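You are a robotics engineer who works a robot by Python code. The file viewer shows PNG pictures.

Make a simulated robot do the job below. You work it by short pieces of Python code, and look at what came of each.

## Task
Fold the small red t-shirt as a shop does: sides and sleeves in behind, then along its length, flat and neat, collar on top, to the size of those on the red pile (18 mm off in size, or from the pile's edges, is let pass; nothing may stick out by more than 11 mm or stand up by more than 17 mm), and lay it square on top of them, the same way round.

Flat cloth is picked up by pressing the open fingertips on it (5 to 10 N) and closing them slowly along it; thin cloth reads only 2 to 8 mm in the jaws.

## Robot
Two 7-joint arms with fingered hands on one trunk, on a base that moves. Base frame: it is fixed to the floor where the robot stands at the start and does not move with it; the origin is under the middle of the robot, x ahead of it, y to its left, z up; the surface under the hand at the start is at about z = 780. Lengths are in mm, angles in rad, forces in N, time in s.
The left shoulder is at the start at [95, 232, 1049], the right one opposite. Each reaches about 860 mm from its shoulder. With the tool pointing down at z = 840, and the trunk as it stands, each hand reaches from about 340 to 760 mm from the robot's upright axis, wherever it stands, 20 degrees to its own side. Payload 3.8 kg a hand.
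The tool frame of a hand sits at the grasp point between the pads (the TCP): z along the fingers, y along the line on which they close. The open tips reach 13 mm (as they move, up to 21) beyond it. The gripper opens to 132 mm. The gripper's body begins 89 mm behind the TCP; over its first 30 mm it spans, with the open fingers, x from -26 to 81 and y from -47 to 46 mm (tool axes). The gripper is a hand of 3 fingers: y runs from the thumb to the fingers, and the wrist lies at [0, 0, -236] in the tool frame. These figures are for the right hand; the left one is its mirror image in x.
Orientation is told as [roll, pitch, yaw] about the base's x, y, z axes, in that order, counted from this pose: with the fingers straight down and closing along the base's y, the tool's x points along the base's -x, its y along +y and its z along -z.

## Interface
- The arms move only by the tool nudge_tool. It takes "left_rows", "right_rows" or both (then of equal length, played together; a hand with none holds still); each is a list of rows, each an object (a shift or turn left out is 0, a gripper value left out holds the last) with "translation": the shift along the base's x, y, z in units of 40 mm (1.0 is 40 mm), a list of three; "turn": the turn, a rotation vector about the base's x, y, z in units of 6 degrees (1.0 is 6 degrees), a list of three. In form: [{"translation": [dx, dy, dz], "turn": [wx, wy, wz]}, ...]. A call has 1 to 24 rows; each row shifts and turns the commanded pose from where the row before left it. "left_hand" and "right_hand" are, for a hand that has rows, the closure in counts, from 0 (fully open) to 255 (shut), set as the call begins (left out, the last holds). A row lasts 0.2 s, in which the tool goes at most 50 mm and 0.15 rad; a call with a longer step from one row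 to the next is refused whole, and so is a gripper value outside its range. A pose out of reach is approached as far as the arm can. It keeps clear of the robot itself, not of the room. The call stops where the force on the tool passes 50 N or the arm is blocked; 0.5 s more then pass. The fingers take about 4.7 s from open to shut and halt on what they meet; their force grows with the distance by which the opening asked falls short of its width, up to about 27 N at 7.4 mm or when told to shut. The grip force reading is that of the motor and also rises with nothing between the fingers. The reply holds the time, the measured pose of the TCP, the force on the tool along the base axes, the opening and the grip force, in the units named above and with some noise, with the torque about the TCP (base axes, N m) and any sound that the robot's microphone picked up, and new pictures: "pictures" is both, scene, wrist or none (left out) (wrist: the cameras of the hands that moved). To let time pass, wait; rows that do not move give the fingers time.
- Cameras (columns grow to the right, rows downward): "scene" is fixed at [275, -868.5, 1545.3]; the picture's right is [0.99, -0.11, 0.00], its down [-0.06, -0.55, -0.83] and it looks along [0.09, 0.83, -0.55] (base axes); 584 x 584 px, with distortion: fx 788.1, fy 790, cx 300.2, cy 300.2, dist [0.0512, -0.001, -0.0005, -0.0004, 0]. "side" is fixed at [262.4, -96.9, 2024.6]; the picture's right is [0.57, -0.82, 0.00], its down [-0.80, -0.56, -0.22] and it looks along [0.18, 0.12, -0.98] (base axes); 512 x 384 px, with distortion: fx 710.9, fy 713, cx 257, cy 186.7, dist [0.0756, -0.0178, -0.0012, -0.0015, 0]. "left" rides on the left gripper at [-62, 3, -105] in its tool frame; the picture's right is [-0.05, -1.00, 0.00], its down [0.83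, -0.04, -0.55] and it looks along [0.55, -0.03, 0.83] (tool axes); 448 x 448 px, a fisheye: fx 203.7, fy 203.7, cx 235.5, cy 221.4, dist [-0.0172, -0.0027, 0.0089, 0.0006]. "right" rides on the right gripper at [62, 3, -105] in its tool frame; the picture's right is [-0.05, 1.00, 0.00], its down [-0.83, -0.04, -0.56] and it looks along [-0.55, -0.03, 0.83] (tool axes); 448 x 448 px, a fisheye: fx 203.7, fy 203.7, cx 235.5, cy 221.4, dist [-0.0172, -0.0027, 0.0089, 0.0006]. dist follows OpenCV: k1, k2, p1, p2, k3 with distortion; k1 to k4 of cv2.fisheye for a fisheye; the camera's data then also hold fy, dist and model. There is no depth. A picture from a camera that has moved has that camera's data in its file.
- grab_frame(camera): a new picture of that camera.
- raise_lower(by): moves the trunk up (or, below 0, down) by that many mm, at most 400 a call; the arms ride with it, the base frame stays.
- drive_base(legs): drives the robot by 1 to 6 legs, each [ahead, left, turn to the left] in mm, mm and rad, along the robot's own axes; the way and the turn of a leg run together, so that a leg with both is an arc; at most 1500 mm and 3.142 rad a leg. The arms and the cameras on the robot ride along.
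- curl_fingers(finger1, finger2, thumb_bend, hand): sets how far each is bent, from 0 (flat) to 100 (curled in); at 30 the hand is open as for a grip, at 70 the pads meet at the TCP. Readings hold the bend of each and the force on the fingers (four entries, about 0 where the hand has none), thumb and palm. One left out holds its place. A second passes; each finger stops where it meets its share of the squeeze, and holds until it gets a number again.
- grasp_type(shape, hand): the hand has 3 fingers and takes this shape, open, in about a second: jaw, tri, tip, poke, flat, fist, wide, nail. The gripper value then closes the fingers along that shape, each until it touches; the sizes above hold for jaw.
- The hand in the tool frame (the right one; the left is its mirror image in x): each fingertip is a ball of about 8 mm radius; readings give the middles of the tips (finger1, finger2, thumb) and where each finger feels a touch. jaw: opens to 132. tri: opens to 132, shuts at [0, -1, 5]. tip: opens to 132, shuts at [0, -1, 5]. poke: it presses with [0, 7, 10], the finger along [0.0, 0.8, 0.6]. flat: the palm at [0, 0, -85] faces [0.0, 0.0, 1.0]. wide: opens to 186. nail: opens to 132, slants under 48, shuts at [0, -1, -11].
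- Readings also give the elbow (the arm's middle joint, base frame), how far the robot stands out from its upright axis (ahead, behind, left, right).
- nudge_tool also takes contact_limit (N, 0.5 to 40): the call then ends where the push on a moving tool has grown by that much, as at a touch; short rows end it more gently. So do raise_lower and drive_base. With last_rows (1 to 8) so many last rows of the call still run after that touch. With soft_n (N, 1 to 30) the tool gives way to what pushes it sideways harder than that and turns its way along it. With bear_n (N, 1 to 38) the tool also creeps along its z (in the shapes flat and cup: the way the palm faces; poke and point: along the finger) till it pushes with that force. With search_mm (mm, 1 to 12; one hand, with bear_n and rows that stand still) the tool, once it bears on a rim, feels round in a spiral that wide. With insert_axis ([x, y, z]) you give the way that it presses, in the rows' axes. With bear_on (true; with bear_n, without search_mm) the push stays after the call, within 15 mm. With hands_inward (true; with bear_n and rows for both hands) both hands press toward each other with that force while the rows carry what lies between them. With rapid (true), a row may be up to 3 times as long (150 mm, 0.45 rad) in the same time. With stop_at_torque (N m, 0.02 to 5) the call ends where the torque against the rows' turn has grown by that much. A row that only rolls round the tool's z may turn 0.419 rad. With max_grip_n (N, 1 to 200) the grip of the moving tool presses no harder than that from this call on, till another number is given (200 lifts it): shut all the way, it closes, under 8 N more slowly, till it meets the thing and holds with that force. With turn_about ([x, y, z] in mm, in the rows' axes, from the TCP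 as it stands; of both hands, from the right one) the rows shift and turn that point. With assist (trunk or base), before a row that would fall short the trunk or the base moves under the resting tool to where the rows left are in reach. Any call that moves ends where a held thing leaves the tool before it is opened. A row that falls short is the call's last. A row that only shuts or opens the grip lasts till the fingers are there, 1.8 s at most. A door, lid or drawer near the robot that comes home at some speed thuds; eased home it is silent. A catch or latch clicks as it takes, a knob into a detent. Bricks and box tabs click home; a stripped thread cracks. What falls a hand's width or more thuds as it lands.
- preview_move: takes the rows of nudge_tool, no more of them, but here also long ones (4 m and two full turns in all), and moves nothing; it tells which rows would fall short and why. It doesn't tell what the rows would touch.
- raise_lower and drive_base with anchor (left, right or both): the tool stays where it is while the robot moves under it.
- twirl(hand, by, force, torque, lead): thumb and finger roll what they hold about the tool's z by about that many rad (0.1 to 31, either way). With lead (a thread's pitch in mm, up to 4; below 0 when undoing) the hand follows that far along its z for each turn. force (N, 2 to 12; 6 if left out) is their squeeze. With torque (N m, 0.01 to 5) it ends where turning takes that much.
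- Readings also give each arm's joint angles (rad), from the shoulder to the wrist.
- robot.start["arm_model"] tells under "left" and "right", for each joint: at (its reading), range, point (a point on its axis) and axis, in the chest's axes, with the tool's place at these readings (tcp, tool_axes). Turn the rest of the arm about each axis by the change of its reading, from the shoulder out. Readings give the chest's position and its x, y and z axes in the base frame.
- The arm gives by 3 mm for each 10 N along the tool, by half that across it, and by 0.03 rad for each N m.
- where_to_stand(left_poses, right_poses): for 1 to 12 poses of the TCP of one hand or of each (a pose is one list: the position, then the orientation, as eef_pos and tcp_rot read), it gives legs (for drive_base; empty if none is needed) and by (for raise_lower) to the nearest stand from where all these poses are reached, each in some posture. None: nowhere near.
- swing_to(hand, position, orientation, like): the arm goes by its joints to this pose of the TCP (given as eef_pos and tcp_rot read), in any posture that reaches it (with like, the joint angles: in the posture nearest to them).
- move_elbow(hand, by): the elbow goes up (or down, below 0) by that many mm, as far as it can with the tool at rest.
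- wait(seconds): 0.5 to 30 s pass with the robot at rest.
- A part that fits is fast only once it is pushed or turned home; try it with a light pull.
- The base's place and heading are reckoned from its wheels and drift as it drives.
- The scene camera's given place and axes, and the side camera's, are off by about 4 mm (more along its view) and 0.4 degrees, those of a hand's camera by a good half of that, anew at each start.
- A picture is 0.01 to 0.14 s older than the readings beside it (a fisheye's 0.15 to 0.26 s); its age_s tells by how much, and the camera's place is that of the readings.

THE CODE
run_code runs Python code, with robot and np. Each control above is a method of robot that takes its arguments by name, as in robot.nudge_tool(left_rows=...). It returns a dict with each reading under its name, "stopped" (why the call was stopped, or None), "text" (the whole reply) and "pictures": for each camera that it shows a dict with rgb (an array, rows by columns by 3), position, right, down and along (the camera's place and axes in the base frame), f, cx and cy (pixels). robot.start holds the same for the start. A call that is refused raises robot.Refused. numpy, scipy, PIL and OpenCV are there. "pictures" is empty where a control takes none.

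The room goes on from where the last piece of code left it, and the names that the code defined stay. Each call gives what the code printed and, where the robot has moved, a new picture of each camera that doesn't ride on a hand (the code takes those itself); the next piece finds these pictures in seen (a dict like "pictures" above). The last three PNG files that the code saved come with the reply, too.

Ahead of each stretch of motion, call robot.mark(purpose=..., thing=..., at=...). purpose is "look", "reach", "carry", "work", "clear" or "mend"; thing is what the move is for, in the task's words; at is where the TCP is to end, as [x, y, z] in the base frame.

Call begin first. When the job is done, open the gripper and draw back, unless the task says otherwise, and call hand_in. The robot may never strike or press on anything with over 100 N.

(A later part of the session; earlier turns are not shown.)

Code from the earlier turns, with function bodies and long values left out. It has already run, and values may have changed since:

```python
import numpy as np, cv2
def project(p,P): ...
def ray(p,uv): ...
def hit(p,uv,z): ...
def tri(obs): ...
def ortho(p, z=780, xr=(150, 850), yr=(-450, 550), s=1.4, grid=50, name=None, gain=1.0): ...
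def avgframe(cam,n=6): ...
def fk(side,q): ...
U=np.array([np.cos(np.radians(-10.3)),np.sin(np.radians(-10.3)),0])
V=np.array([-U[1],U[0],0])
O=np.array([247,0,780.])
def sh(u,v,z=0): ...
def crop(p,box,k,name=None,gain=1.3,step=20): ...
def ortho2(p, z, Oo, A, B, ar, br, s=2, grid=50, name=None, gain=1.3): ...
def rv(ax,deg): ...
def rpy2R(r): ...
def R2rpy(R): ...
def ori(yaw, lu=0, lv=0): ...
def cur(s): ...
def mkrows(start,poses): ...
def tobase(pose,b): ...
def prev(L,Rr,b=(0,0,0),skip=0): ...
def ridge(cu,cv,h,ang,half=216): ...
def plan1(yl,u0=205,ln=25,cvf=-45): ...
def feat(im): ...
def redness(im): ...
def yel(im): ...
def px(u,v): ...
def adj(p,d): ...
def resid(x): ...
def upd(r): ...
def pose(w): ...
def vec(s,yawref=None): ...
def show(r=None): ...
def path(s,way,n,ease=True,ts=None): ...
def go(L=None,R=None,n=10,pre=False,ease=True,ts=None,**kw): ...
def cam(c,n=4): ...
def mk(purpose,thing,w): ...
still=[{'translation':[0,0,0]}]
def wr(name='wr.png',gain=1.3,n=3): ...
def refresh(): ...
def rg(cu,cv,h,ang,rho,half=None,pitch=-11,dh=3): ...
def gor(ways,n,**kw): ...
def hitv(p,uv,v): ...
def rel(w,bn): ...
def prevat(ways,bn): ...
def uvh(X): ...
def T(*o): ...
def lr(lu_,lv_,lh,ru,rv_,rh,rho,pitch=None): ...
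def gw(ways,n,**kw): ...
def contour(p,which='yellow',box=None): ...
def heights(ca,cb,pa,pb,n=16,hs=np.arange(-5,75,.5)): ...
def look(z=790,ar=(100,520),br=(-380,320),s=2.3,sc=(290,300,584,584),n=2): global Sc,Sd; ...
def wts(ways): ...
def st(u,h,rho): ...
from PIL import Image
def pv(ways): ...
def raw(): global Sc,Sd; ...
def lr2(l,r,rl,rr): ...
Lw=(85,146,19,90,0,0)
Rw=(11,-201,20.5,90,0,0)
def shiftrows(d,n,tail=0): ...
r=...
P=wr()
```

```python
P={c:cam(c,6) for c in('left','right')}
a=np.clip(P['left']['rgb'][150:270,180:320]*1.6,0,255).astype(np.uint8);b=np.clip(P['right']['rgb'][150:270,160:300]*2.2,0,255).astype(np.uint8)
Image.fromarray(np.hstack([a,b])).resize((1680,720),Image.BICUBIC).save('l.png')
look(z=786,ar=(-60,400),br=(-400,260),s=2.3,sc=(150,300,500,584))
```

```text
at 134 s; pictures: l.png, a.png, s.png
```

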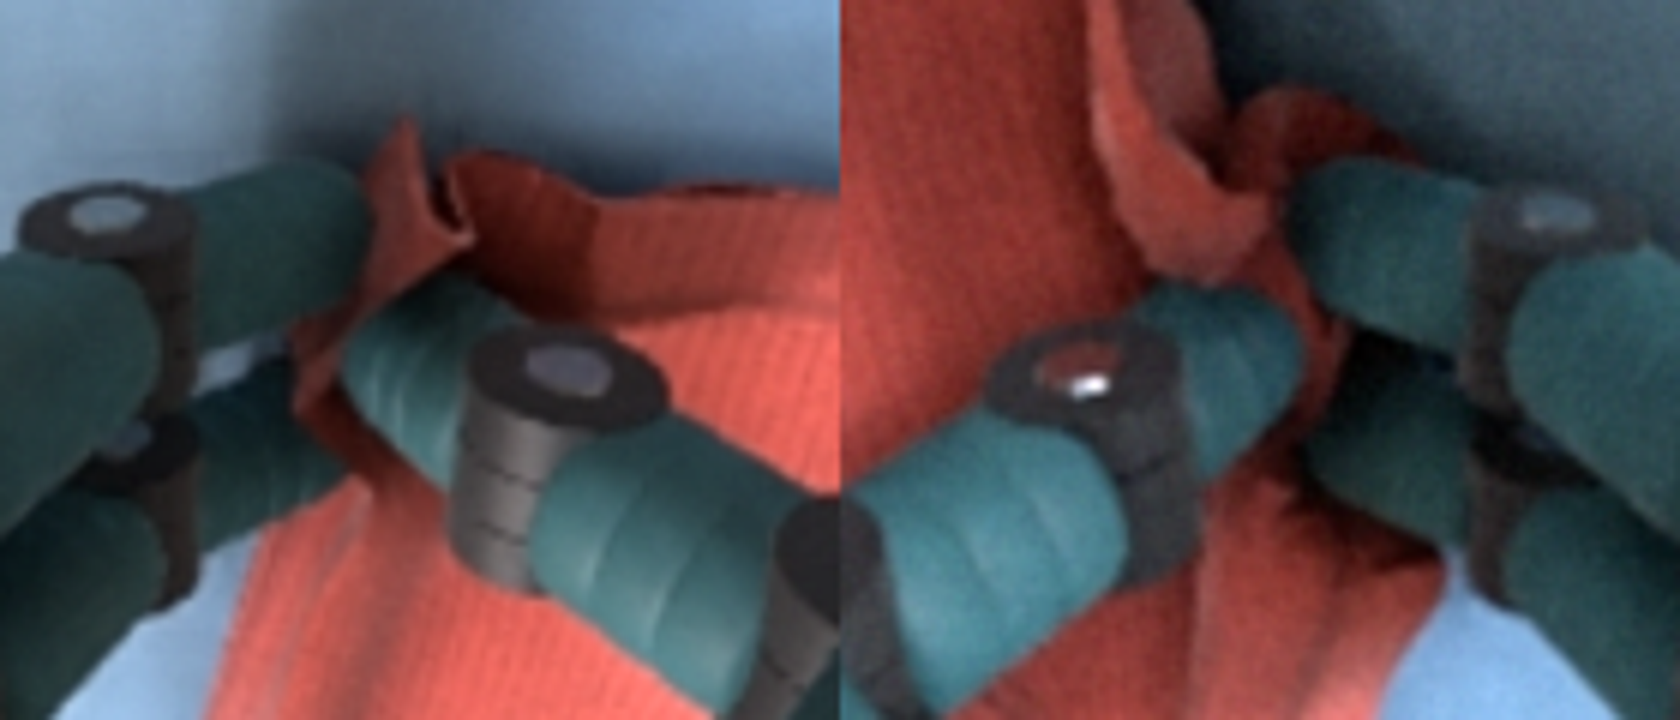

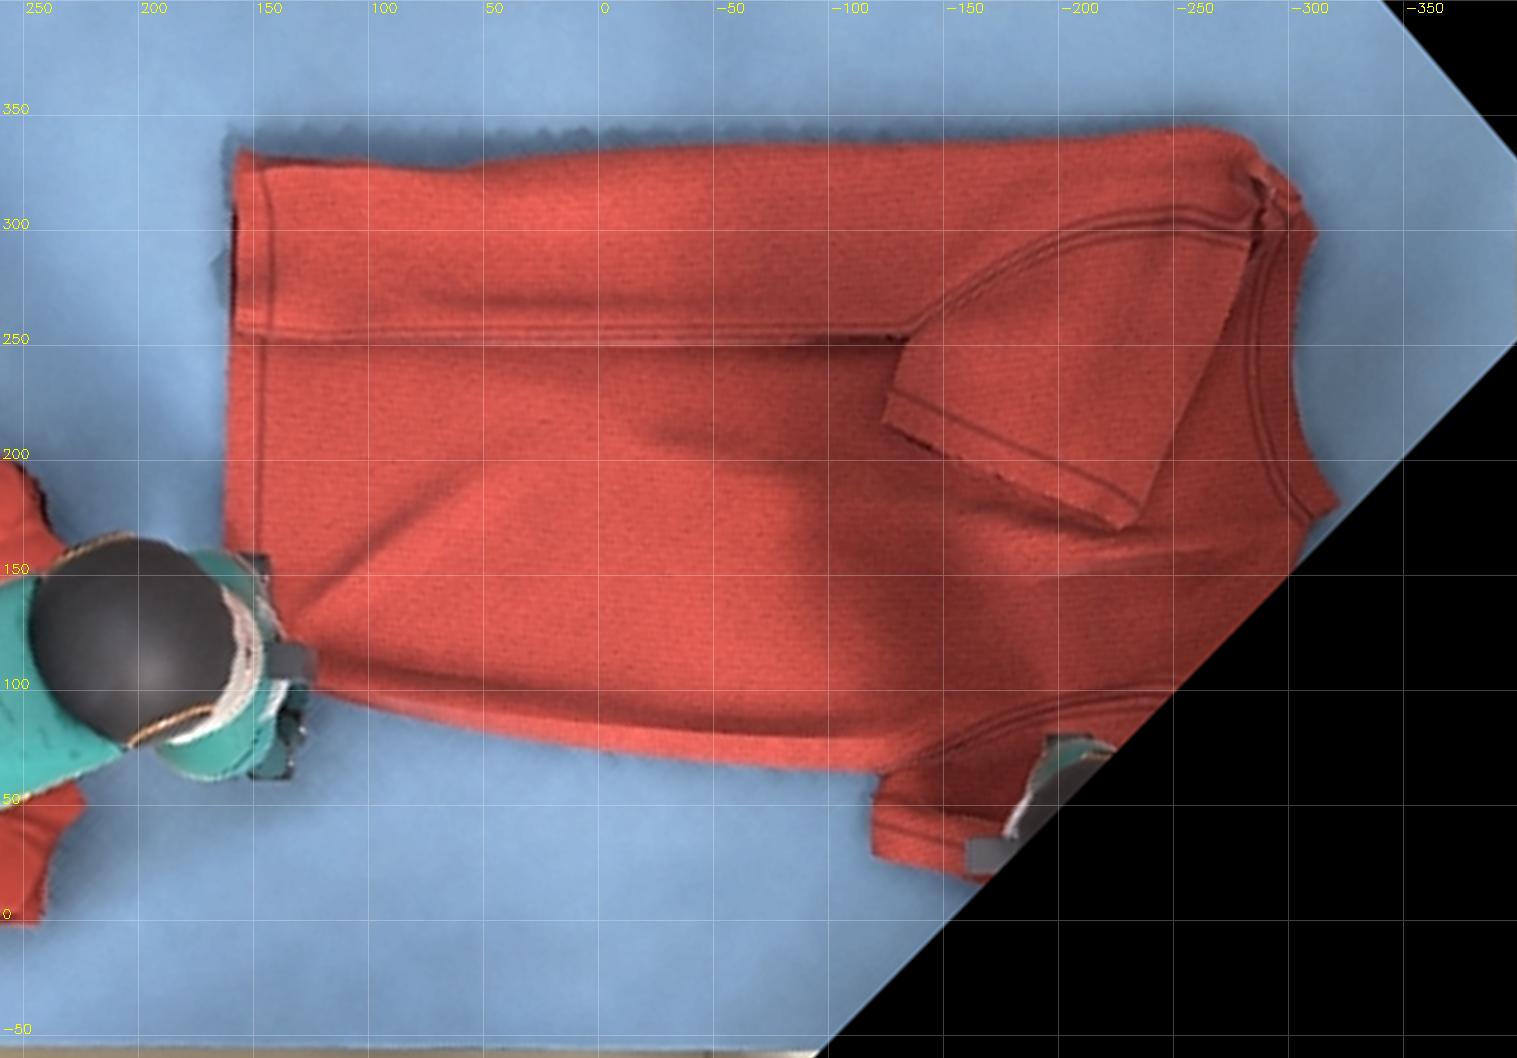

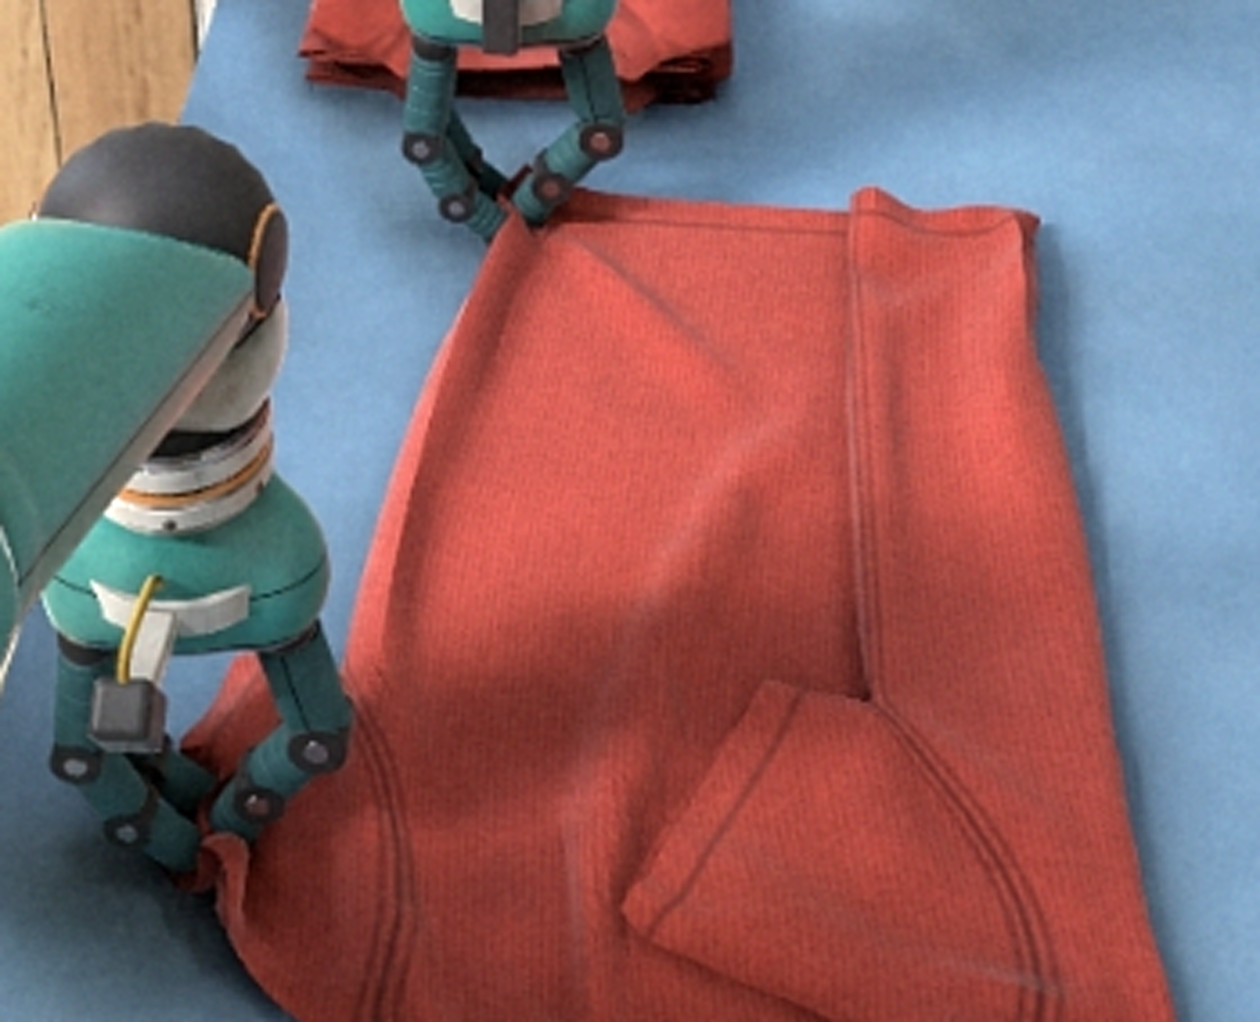

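```python
Lp=[(103,146,33,90,0,0),(119,147,52,90,0,0),(137,147,60,91,0,0),(148,148,52,91,0,0),(151,148,40,92,0,0),(150,148,33,92,0,0)]
Rp=[(48,-200,62,90,0,0),(98,-198,116,90,0,0),(150,-196,137,91,0,0),(204,-194,104,91,0,0),(238,-193,62,92,0,0),(248,-192,44,92,0,0)]
mk('work','small red t-shirt: fold the second side and sleeve in',Rp[-1])
r=go(Lp,Rp,20,ts=[0.14,0.36,0.54,0.74,0.92,1])
look(z=788,ar=(40,400),br=(-400,260),s=2.3,sc=(200,300,500,584));P=wr()
```

```text
t 138.4 stopped None []
left [150.1 148.9  30.3  91.8   0.3  -0.1] F(u,v,z) [-0.2 -0.3  0.7] w 0.0 g 14.2 ff [0.0, 0.1, 0.0, 0.0, 0.0, 0.1] tips [[-12.9, 5.3, 6.6], [11.5, 5.0, 5.7], [-0.2, -8.7, 4.2]]
right [ 248.8 -191.8   41.4   92.1    0.1   -0.2] F(u,v,z) [ 0.3  0.9 -0.1] w 0.0 g 14.3 ff [0.1, 0.1, 0.0, 0.0, 0.0, 0.0] tips [[11.8, 4.1, 6.7], [-11.5, 4.3, 5.3], [-0.2, -8.9, 5.1]]
at 139 s; pictures: scene, side, a.png, s.png, wr.png
```

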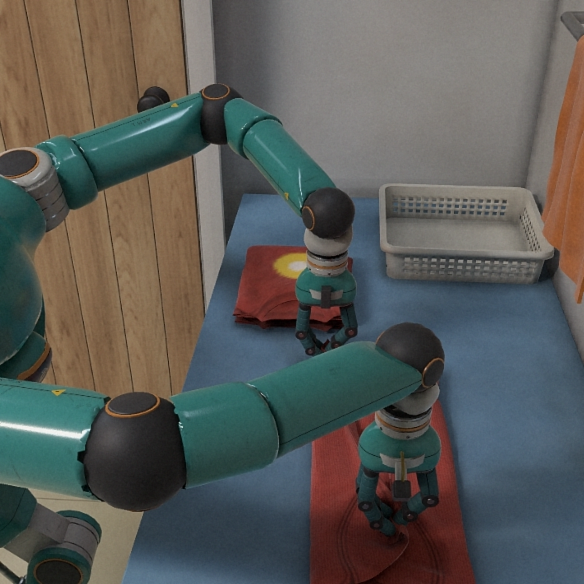

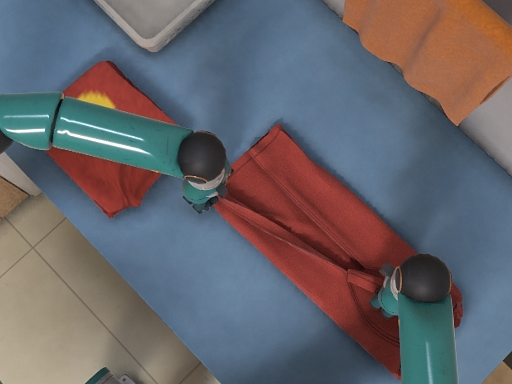

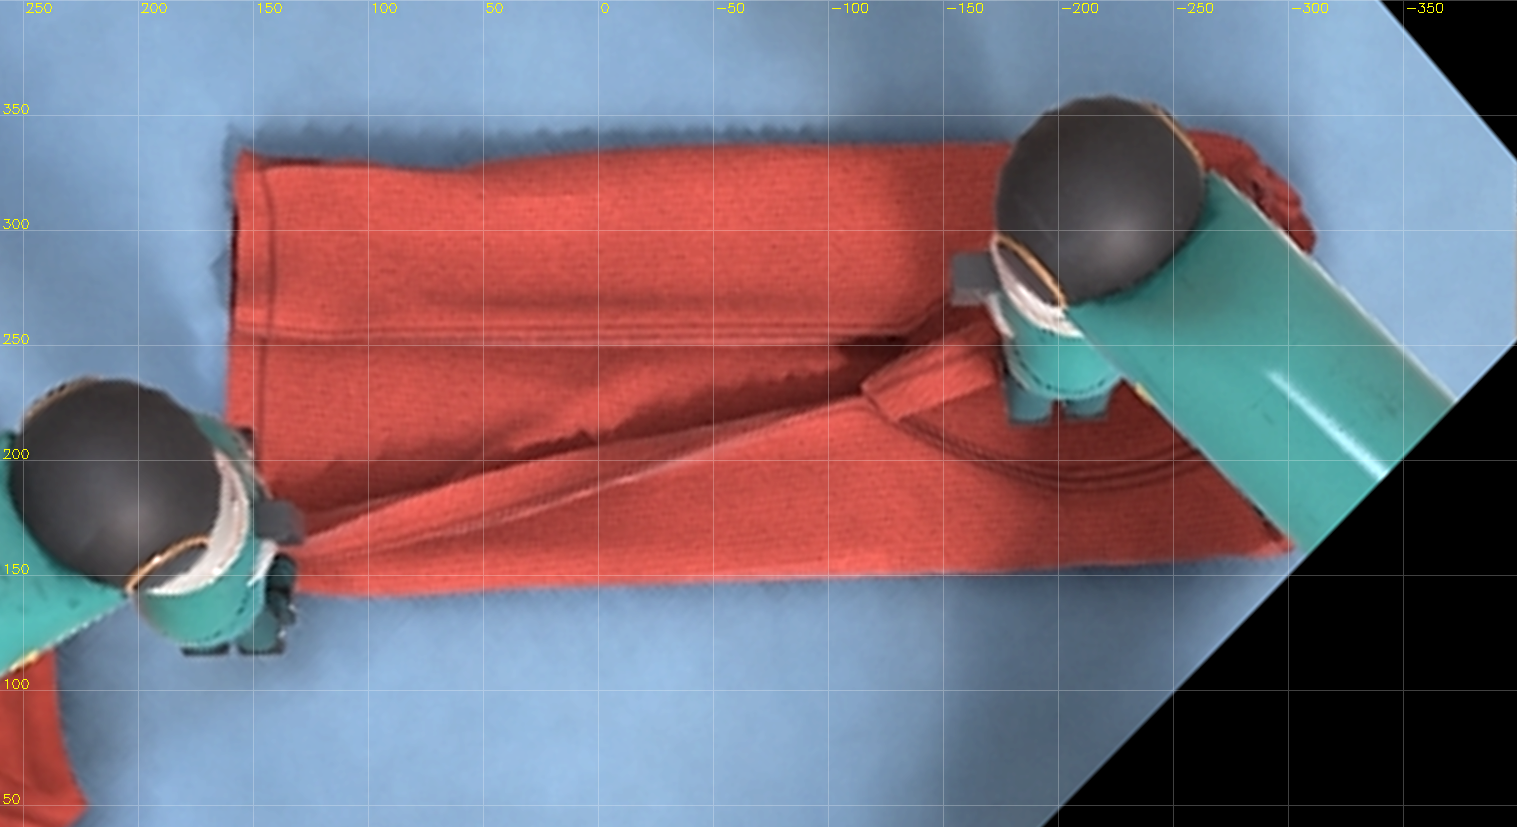

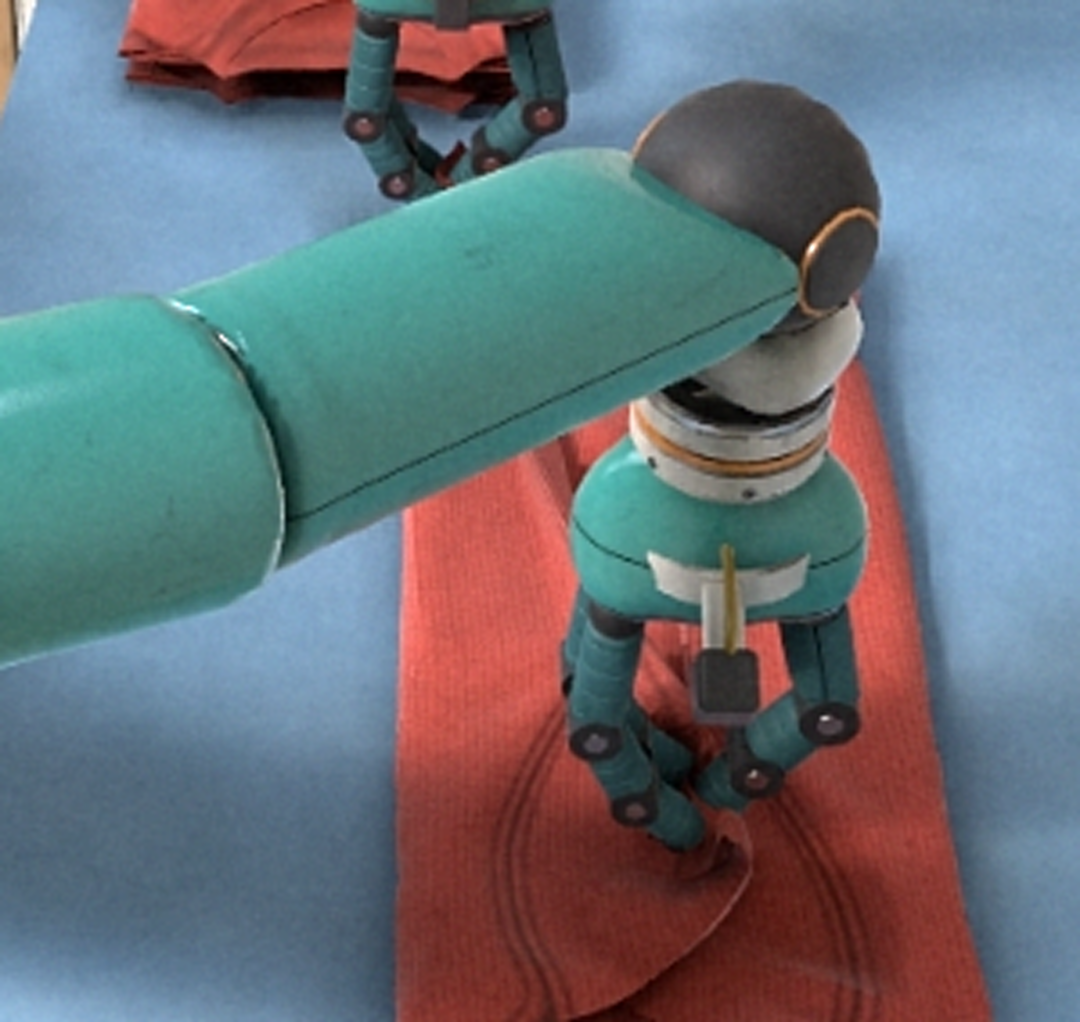

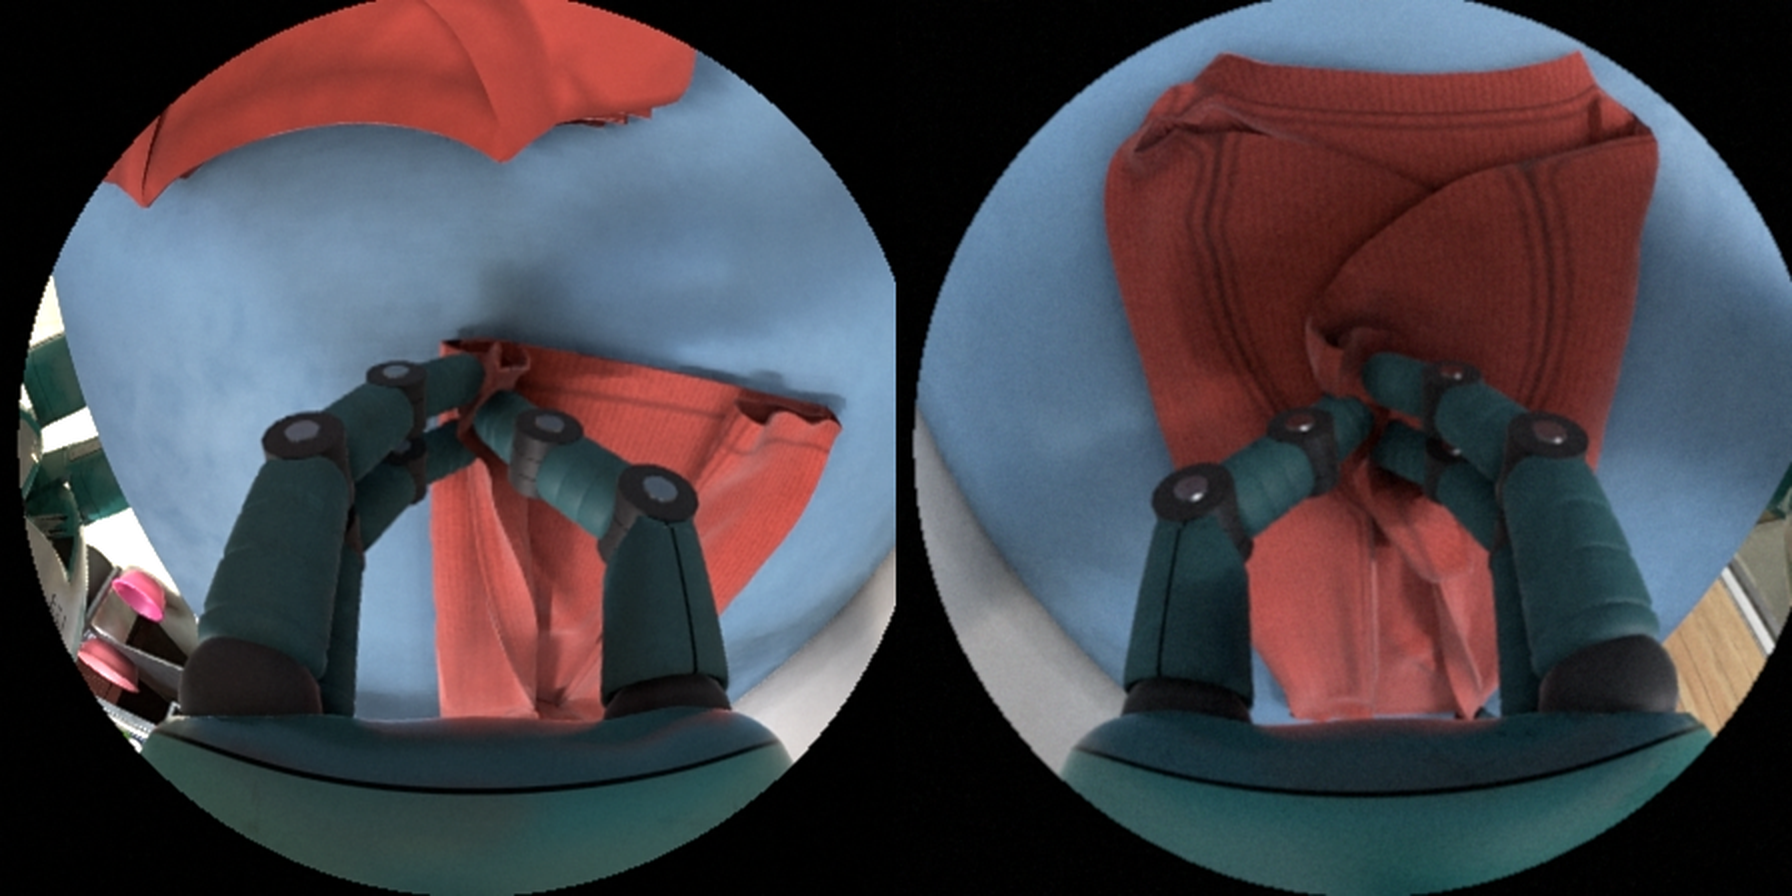

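```python
Lw=(141,147,31,92,0,0);Rw=(236,-191,43,92,0,0)
mk('work','small red t-shirt: ease the second fold out to width',Rw)
r=go([Lw],[Rw],4)
look(z=788,ar=(100,400),br=(-400,260),s=2.3,sc=(200,300,500,584))
```

```text
t 139.9 stopped None []
left [140.3 146.8  30.9  92.3   0.3  -0.1] F(u,v,z) [0.4 0.1 0.3] w 0.0 g 14.6 ff [0.0, 0.0, 0.1, 0.0, 0.0, 0.1] tips [[-12.9, 5.3, 6.6], [11.5, 5.0, 5.7], [-0.2, -8.7, 4.2]]
right [ 235.6 -191.9   42.6   92.1   -0.1    0.3] F(u,v,z) [0.6 0.6 0.1] w 0.0 g 14.2 ff [0.1, 0.1, 0.0, 0.1, 0.0, 0.0] tips [[11.8, 4.1, 6.7], [-11.5, 4.3, 5.3], [-0.2, -8.9, 5.1]]
at 140 s; pictures: scene, side, a.png, s.png
```

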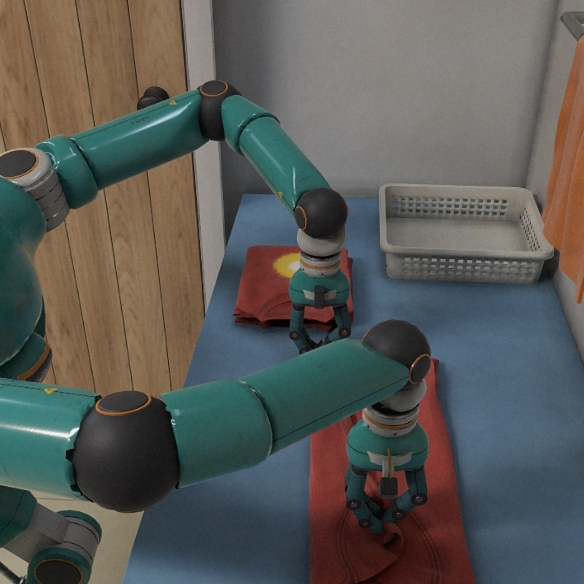

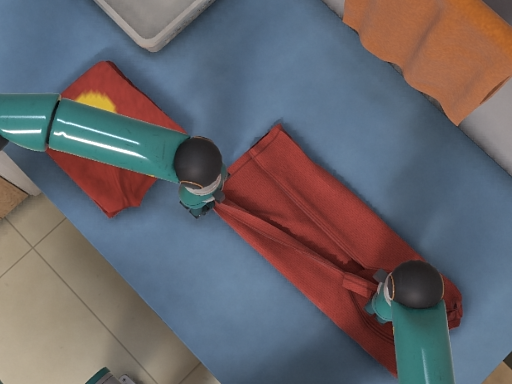

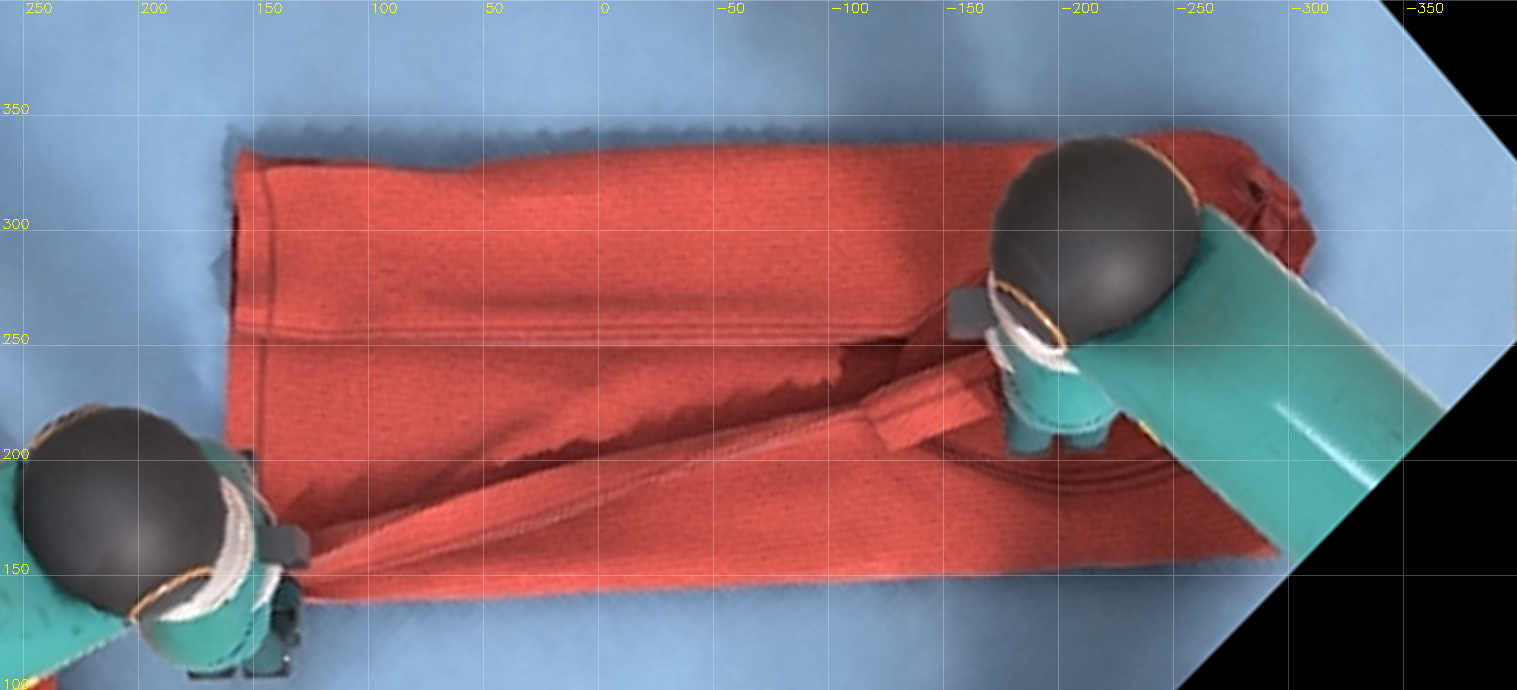

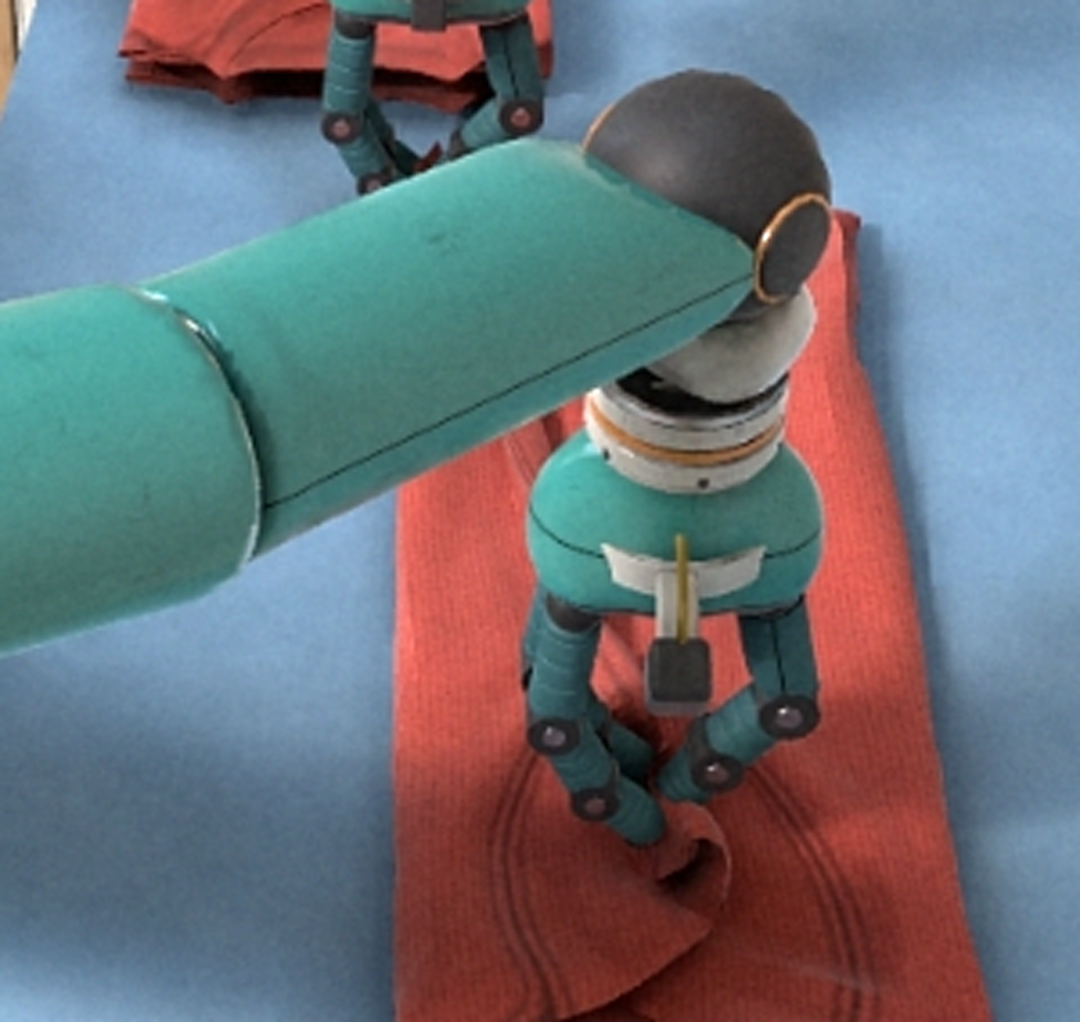

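```python
Lw=(196,148,33,92,0,0);Rw=(312,-190,41,92,-4,0)
mk('clear','small red t-shirt: let go of the second side',Rw)
r=go([(158,147,32,92,0,0),Lw],[(258,-191,42,92,0,0),Rw],14,ts=[0.45,1],left_hand=172,right_hand=172)
look(z=790,ar=(100,400),br=(-400,260),s=2.3,sc=(200,300,500,584));P=wr()
```

```text
t 143.4 stopped None []
left [196.1 147.6  33.5  91.9   0.1   0.1] F(u,v,z) [-0.1 -0.   0.1] w 42.3 g 0.1 ff [0.1, 0.1, 0.0, 0.0, 0.0, 0.0] tips [[-12.0, 30.4, 5.4], [12.0, 30.2, 5.8], [-0.1, -31.0, 4.0]]
right [ 311.5 -189.1   41.4   91.8   -3.8   -0.1] F(u,v,z) [ 0.3  0.6 -0.1] w 43.0 g 0.1 ff [0.0, 0.1, 0.0, 0.0, 0.1, 0.0] tips [[11.8, 28.6, 4.9], [-11.7, 29.2, 4.3], [-0.6, -31.6, 3.6]]
at 143 s; pictures: scene, side, a.png, s.png, wr.png
```

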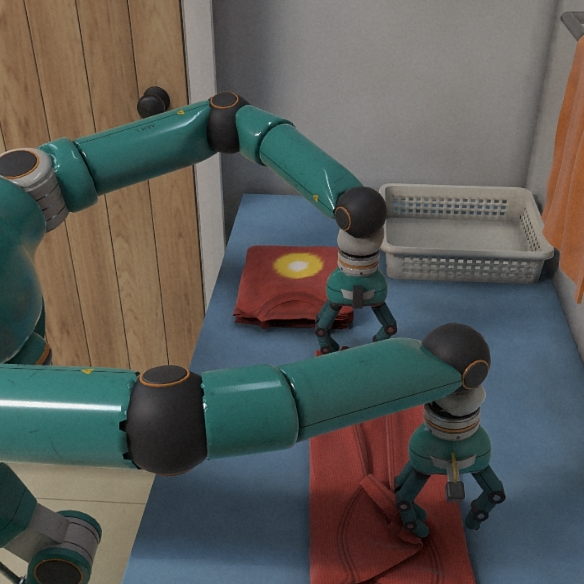

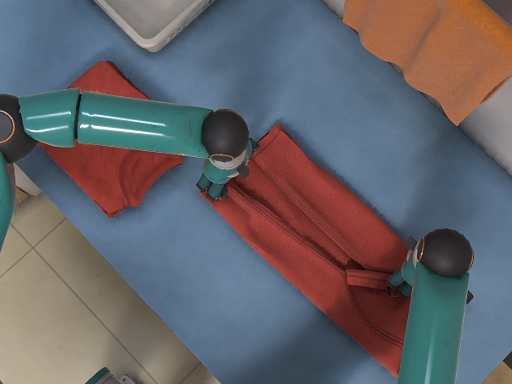

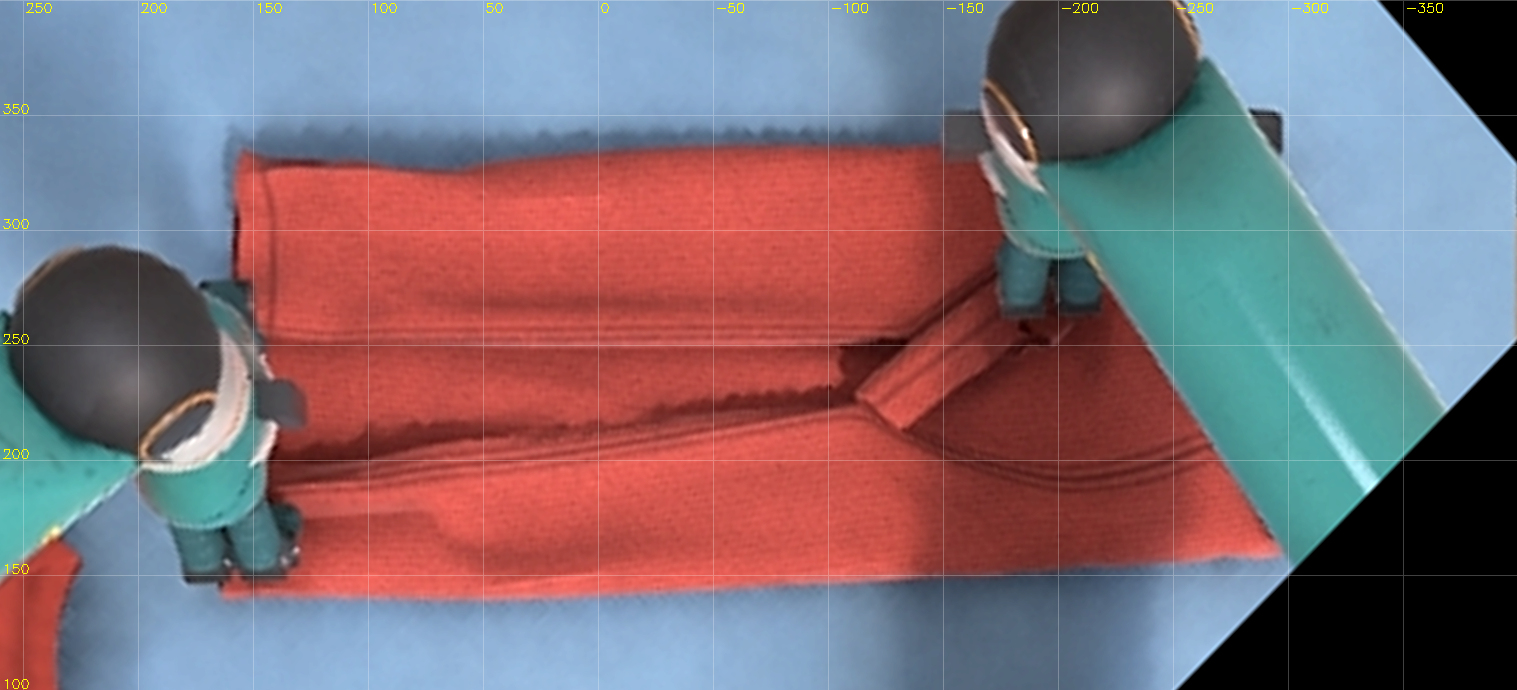

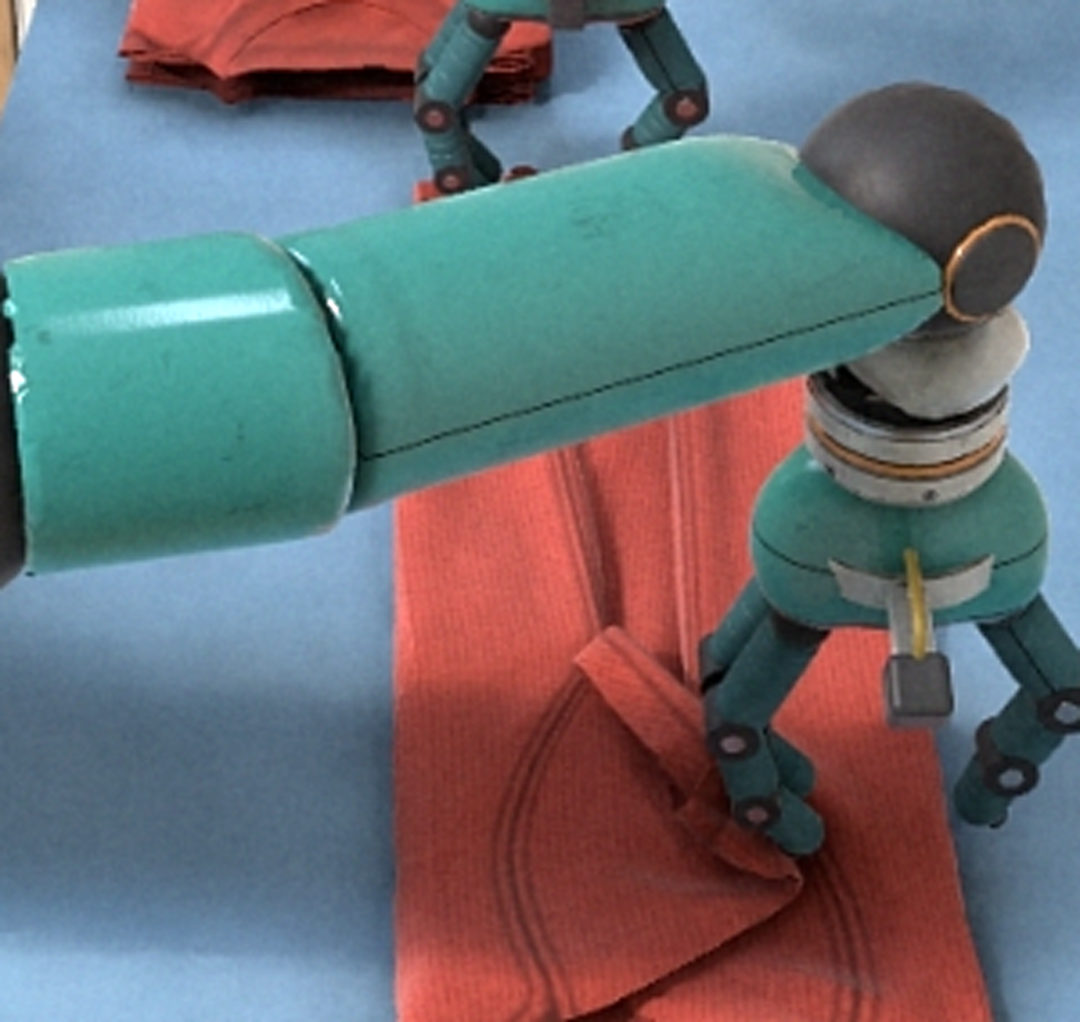

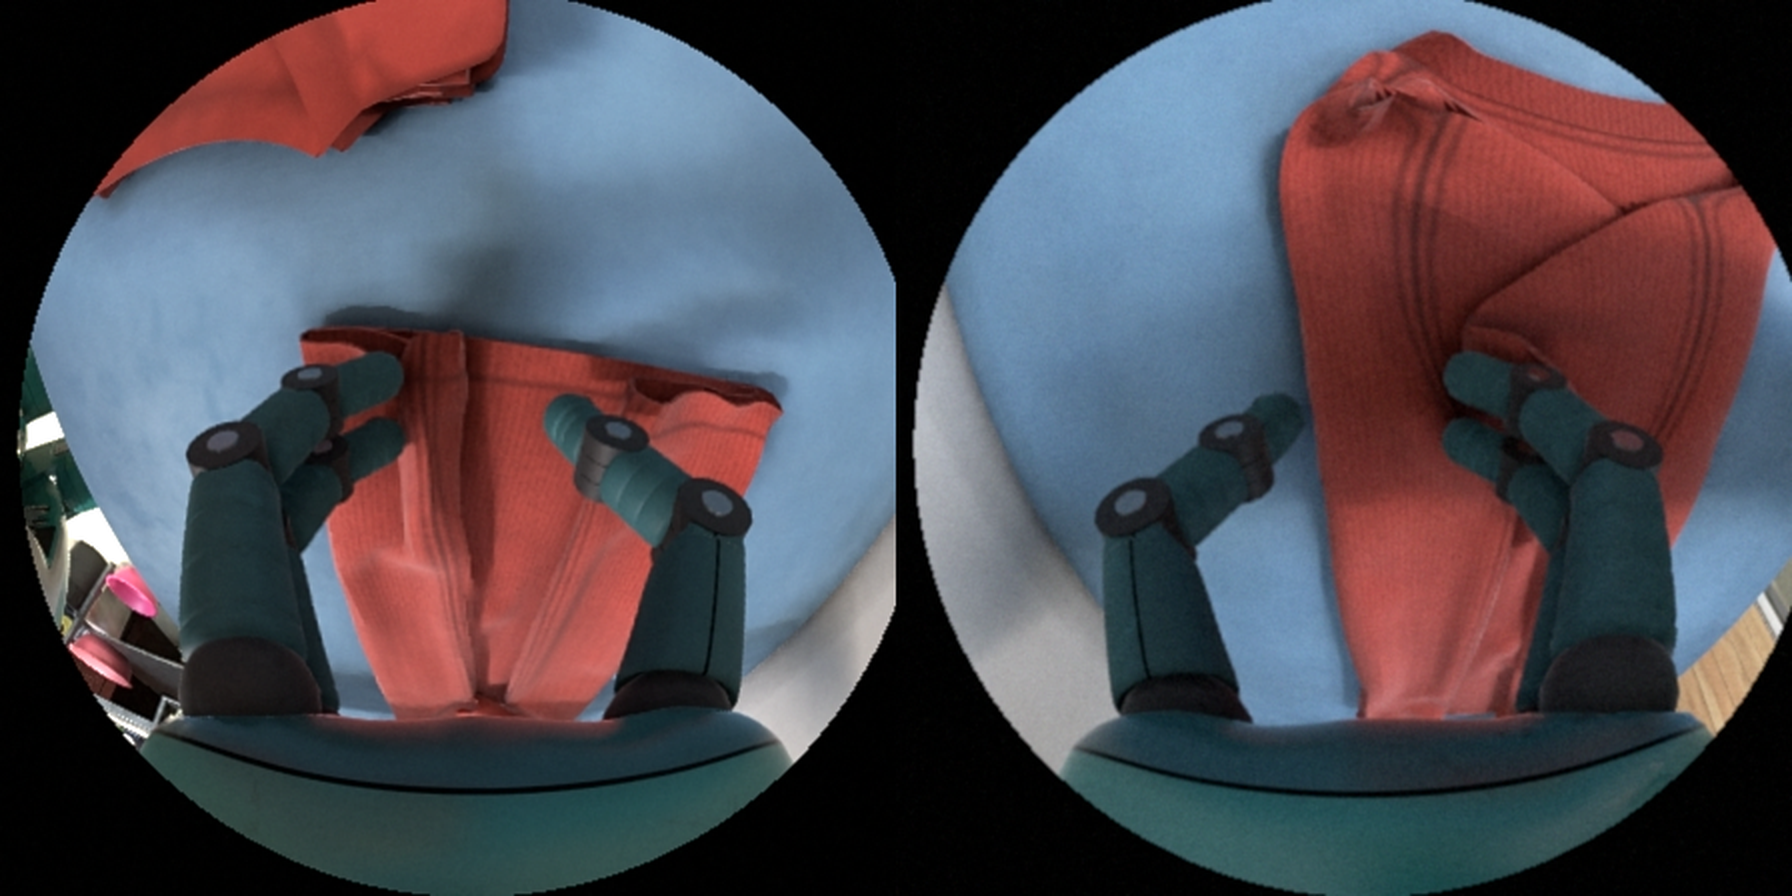

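```python
Sc=cam('scene',8);Sd=cam('side',8);P={c:cam(c,6) for c in('left','right')}
crop(Sc,(340,450,460,584),9,'s.png',gain=2.0,step=10)
crop(Sd,(325,235,425,325),11,'a.png',gain=1.7,step=10)
crop(P['right'],(250,120,420,370),5,'l.png',gain=2.0,step=20)
```

```text
at 143 s; pictures: s.png, a.png, l.png
```

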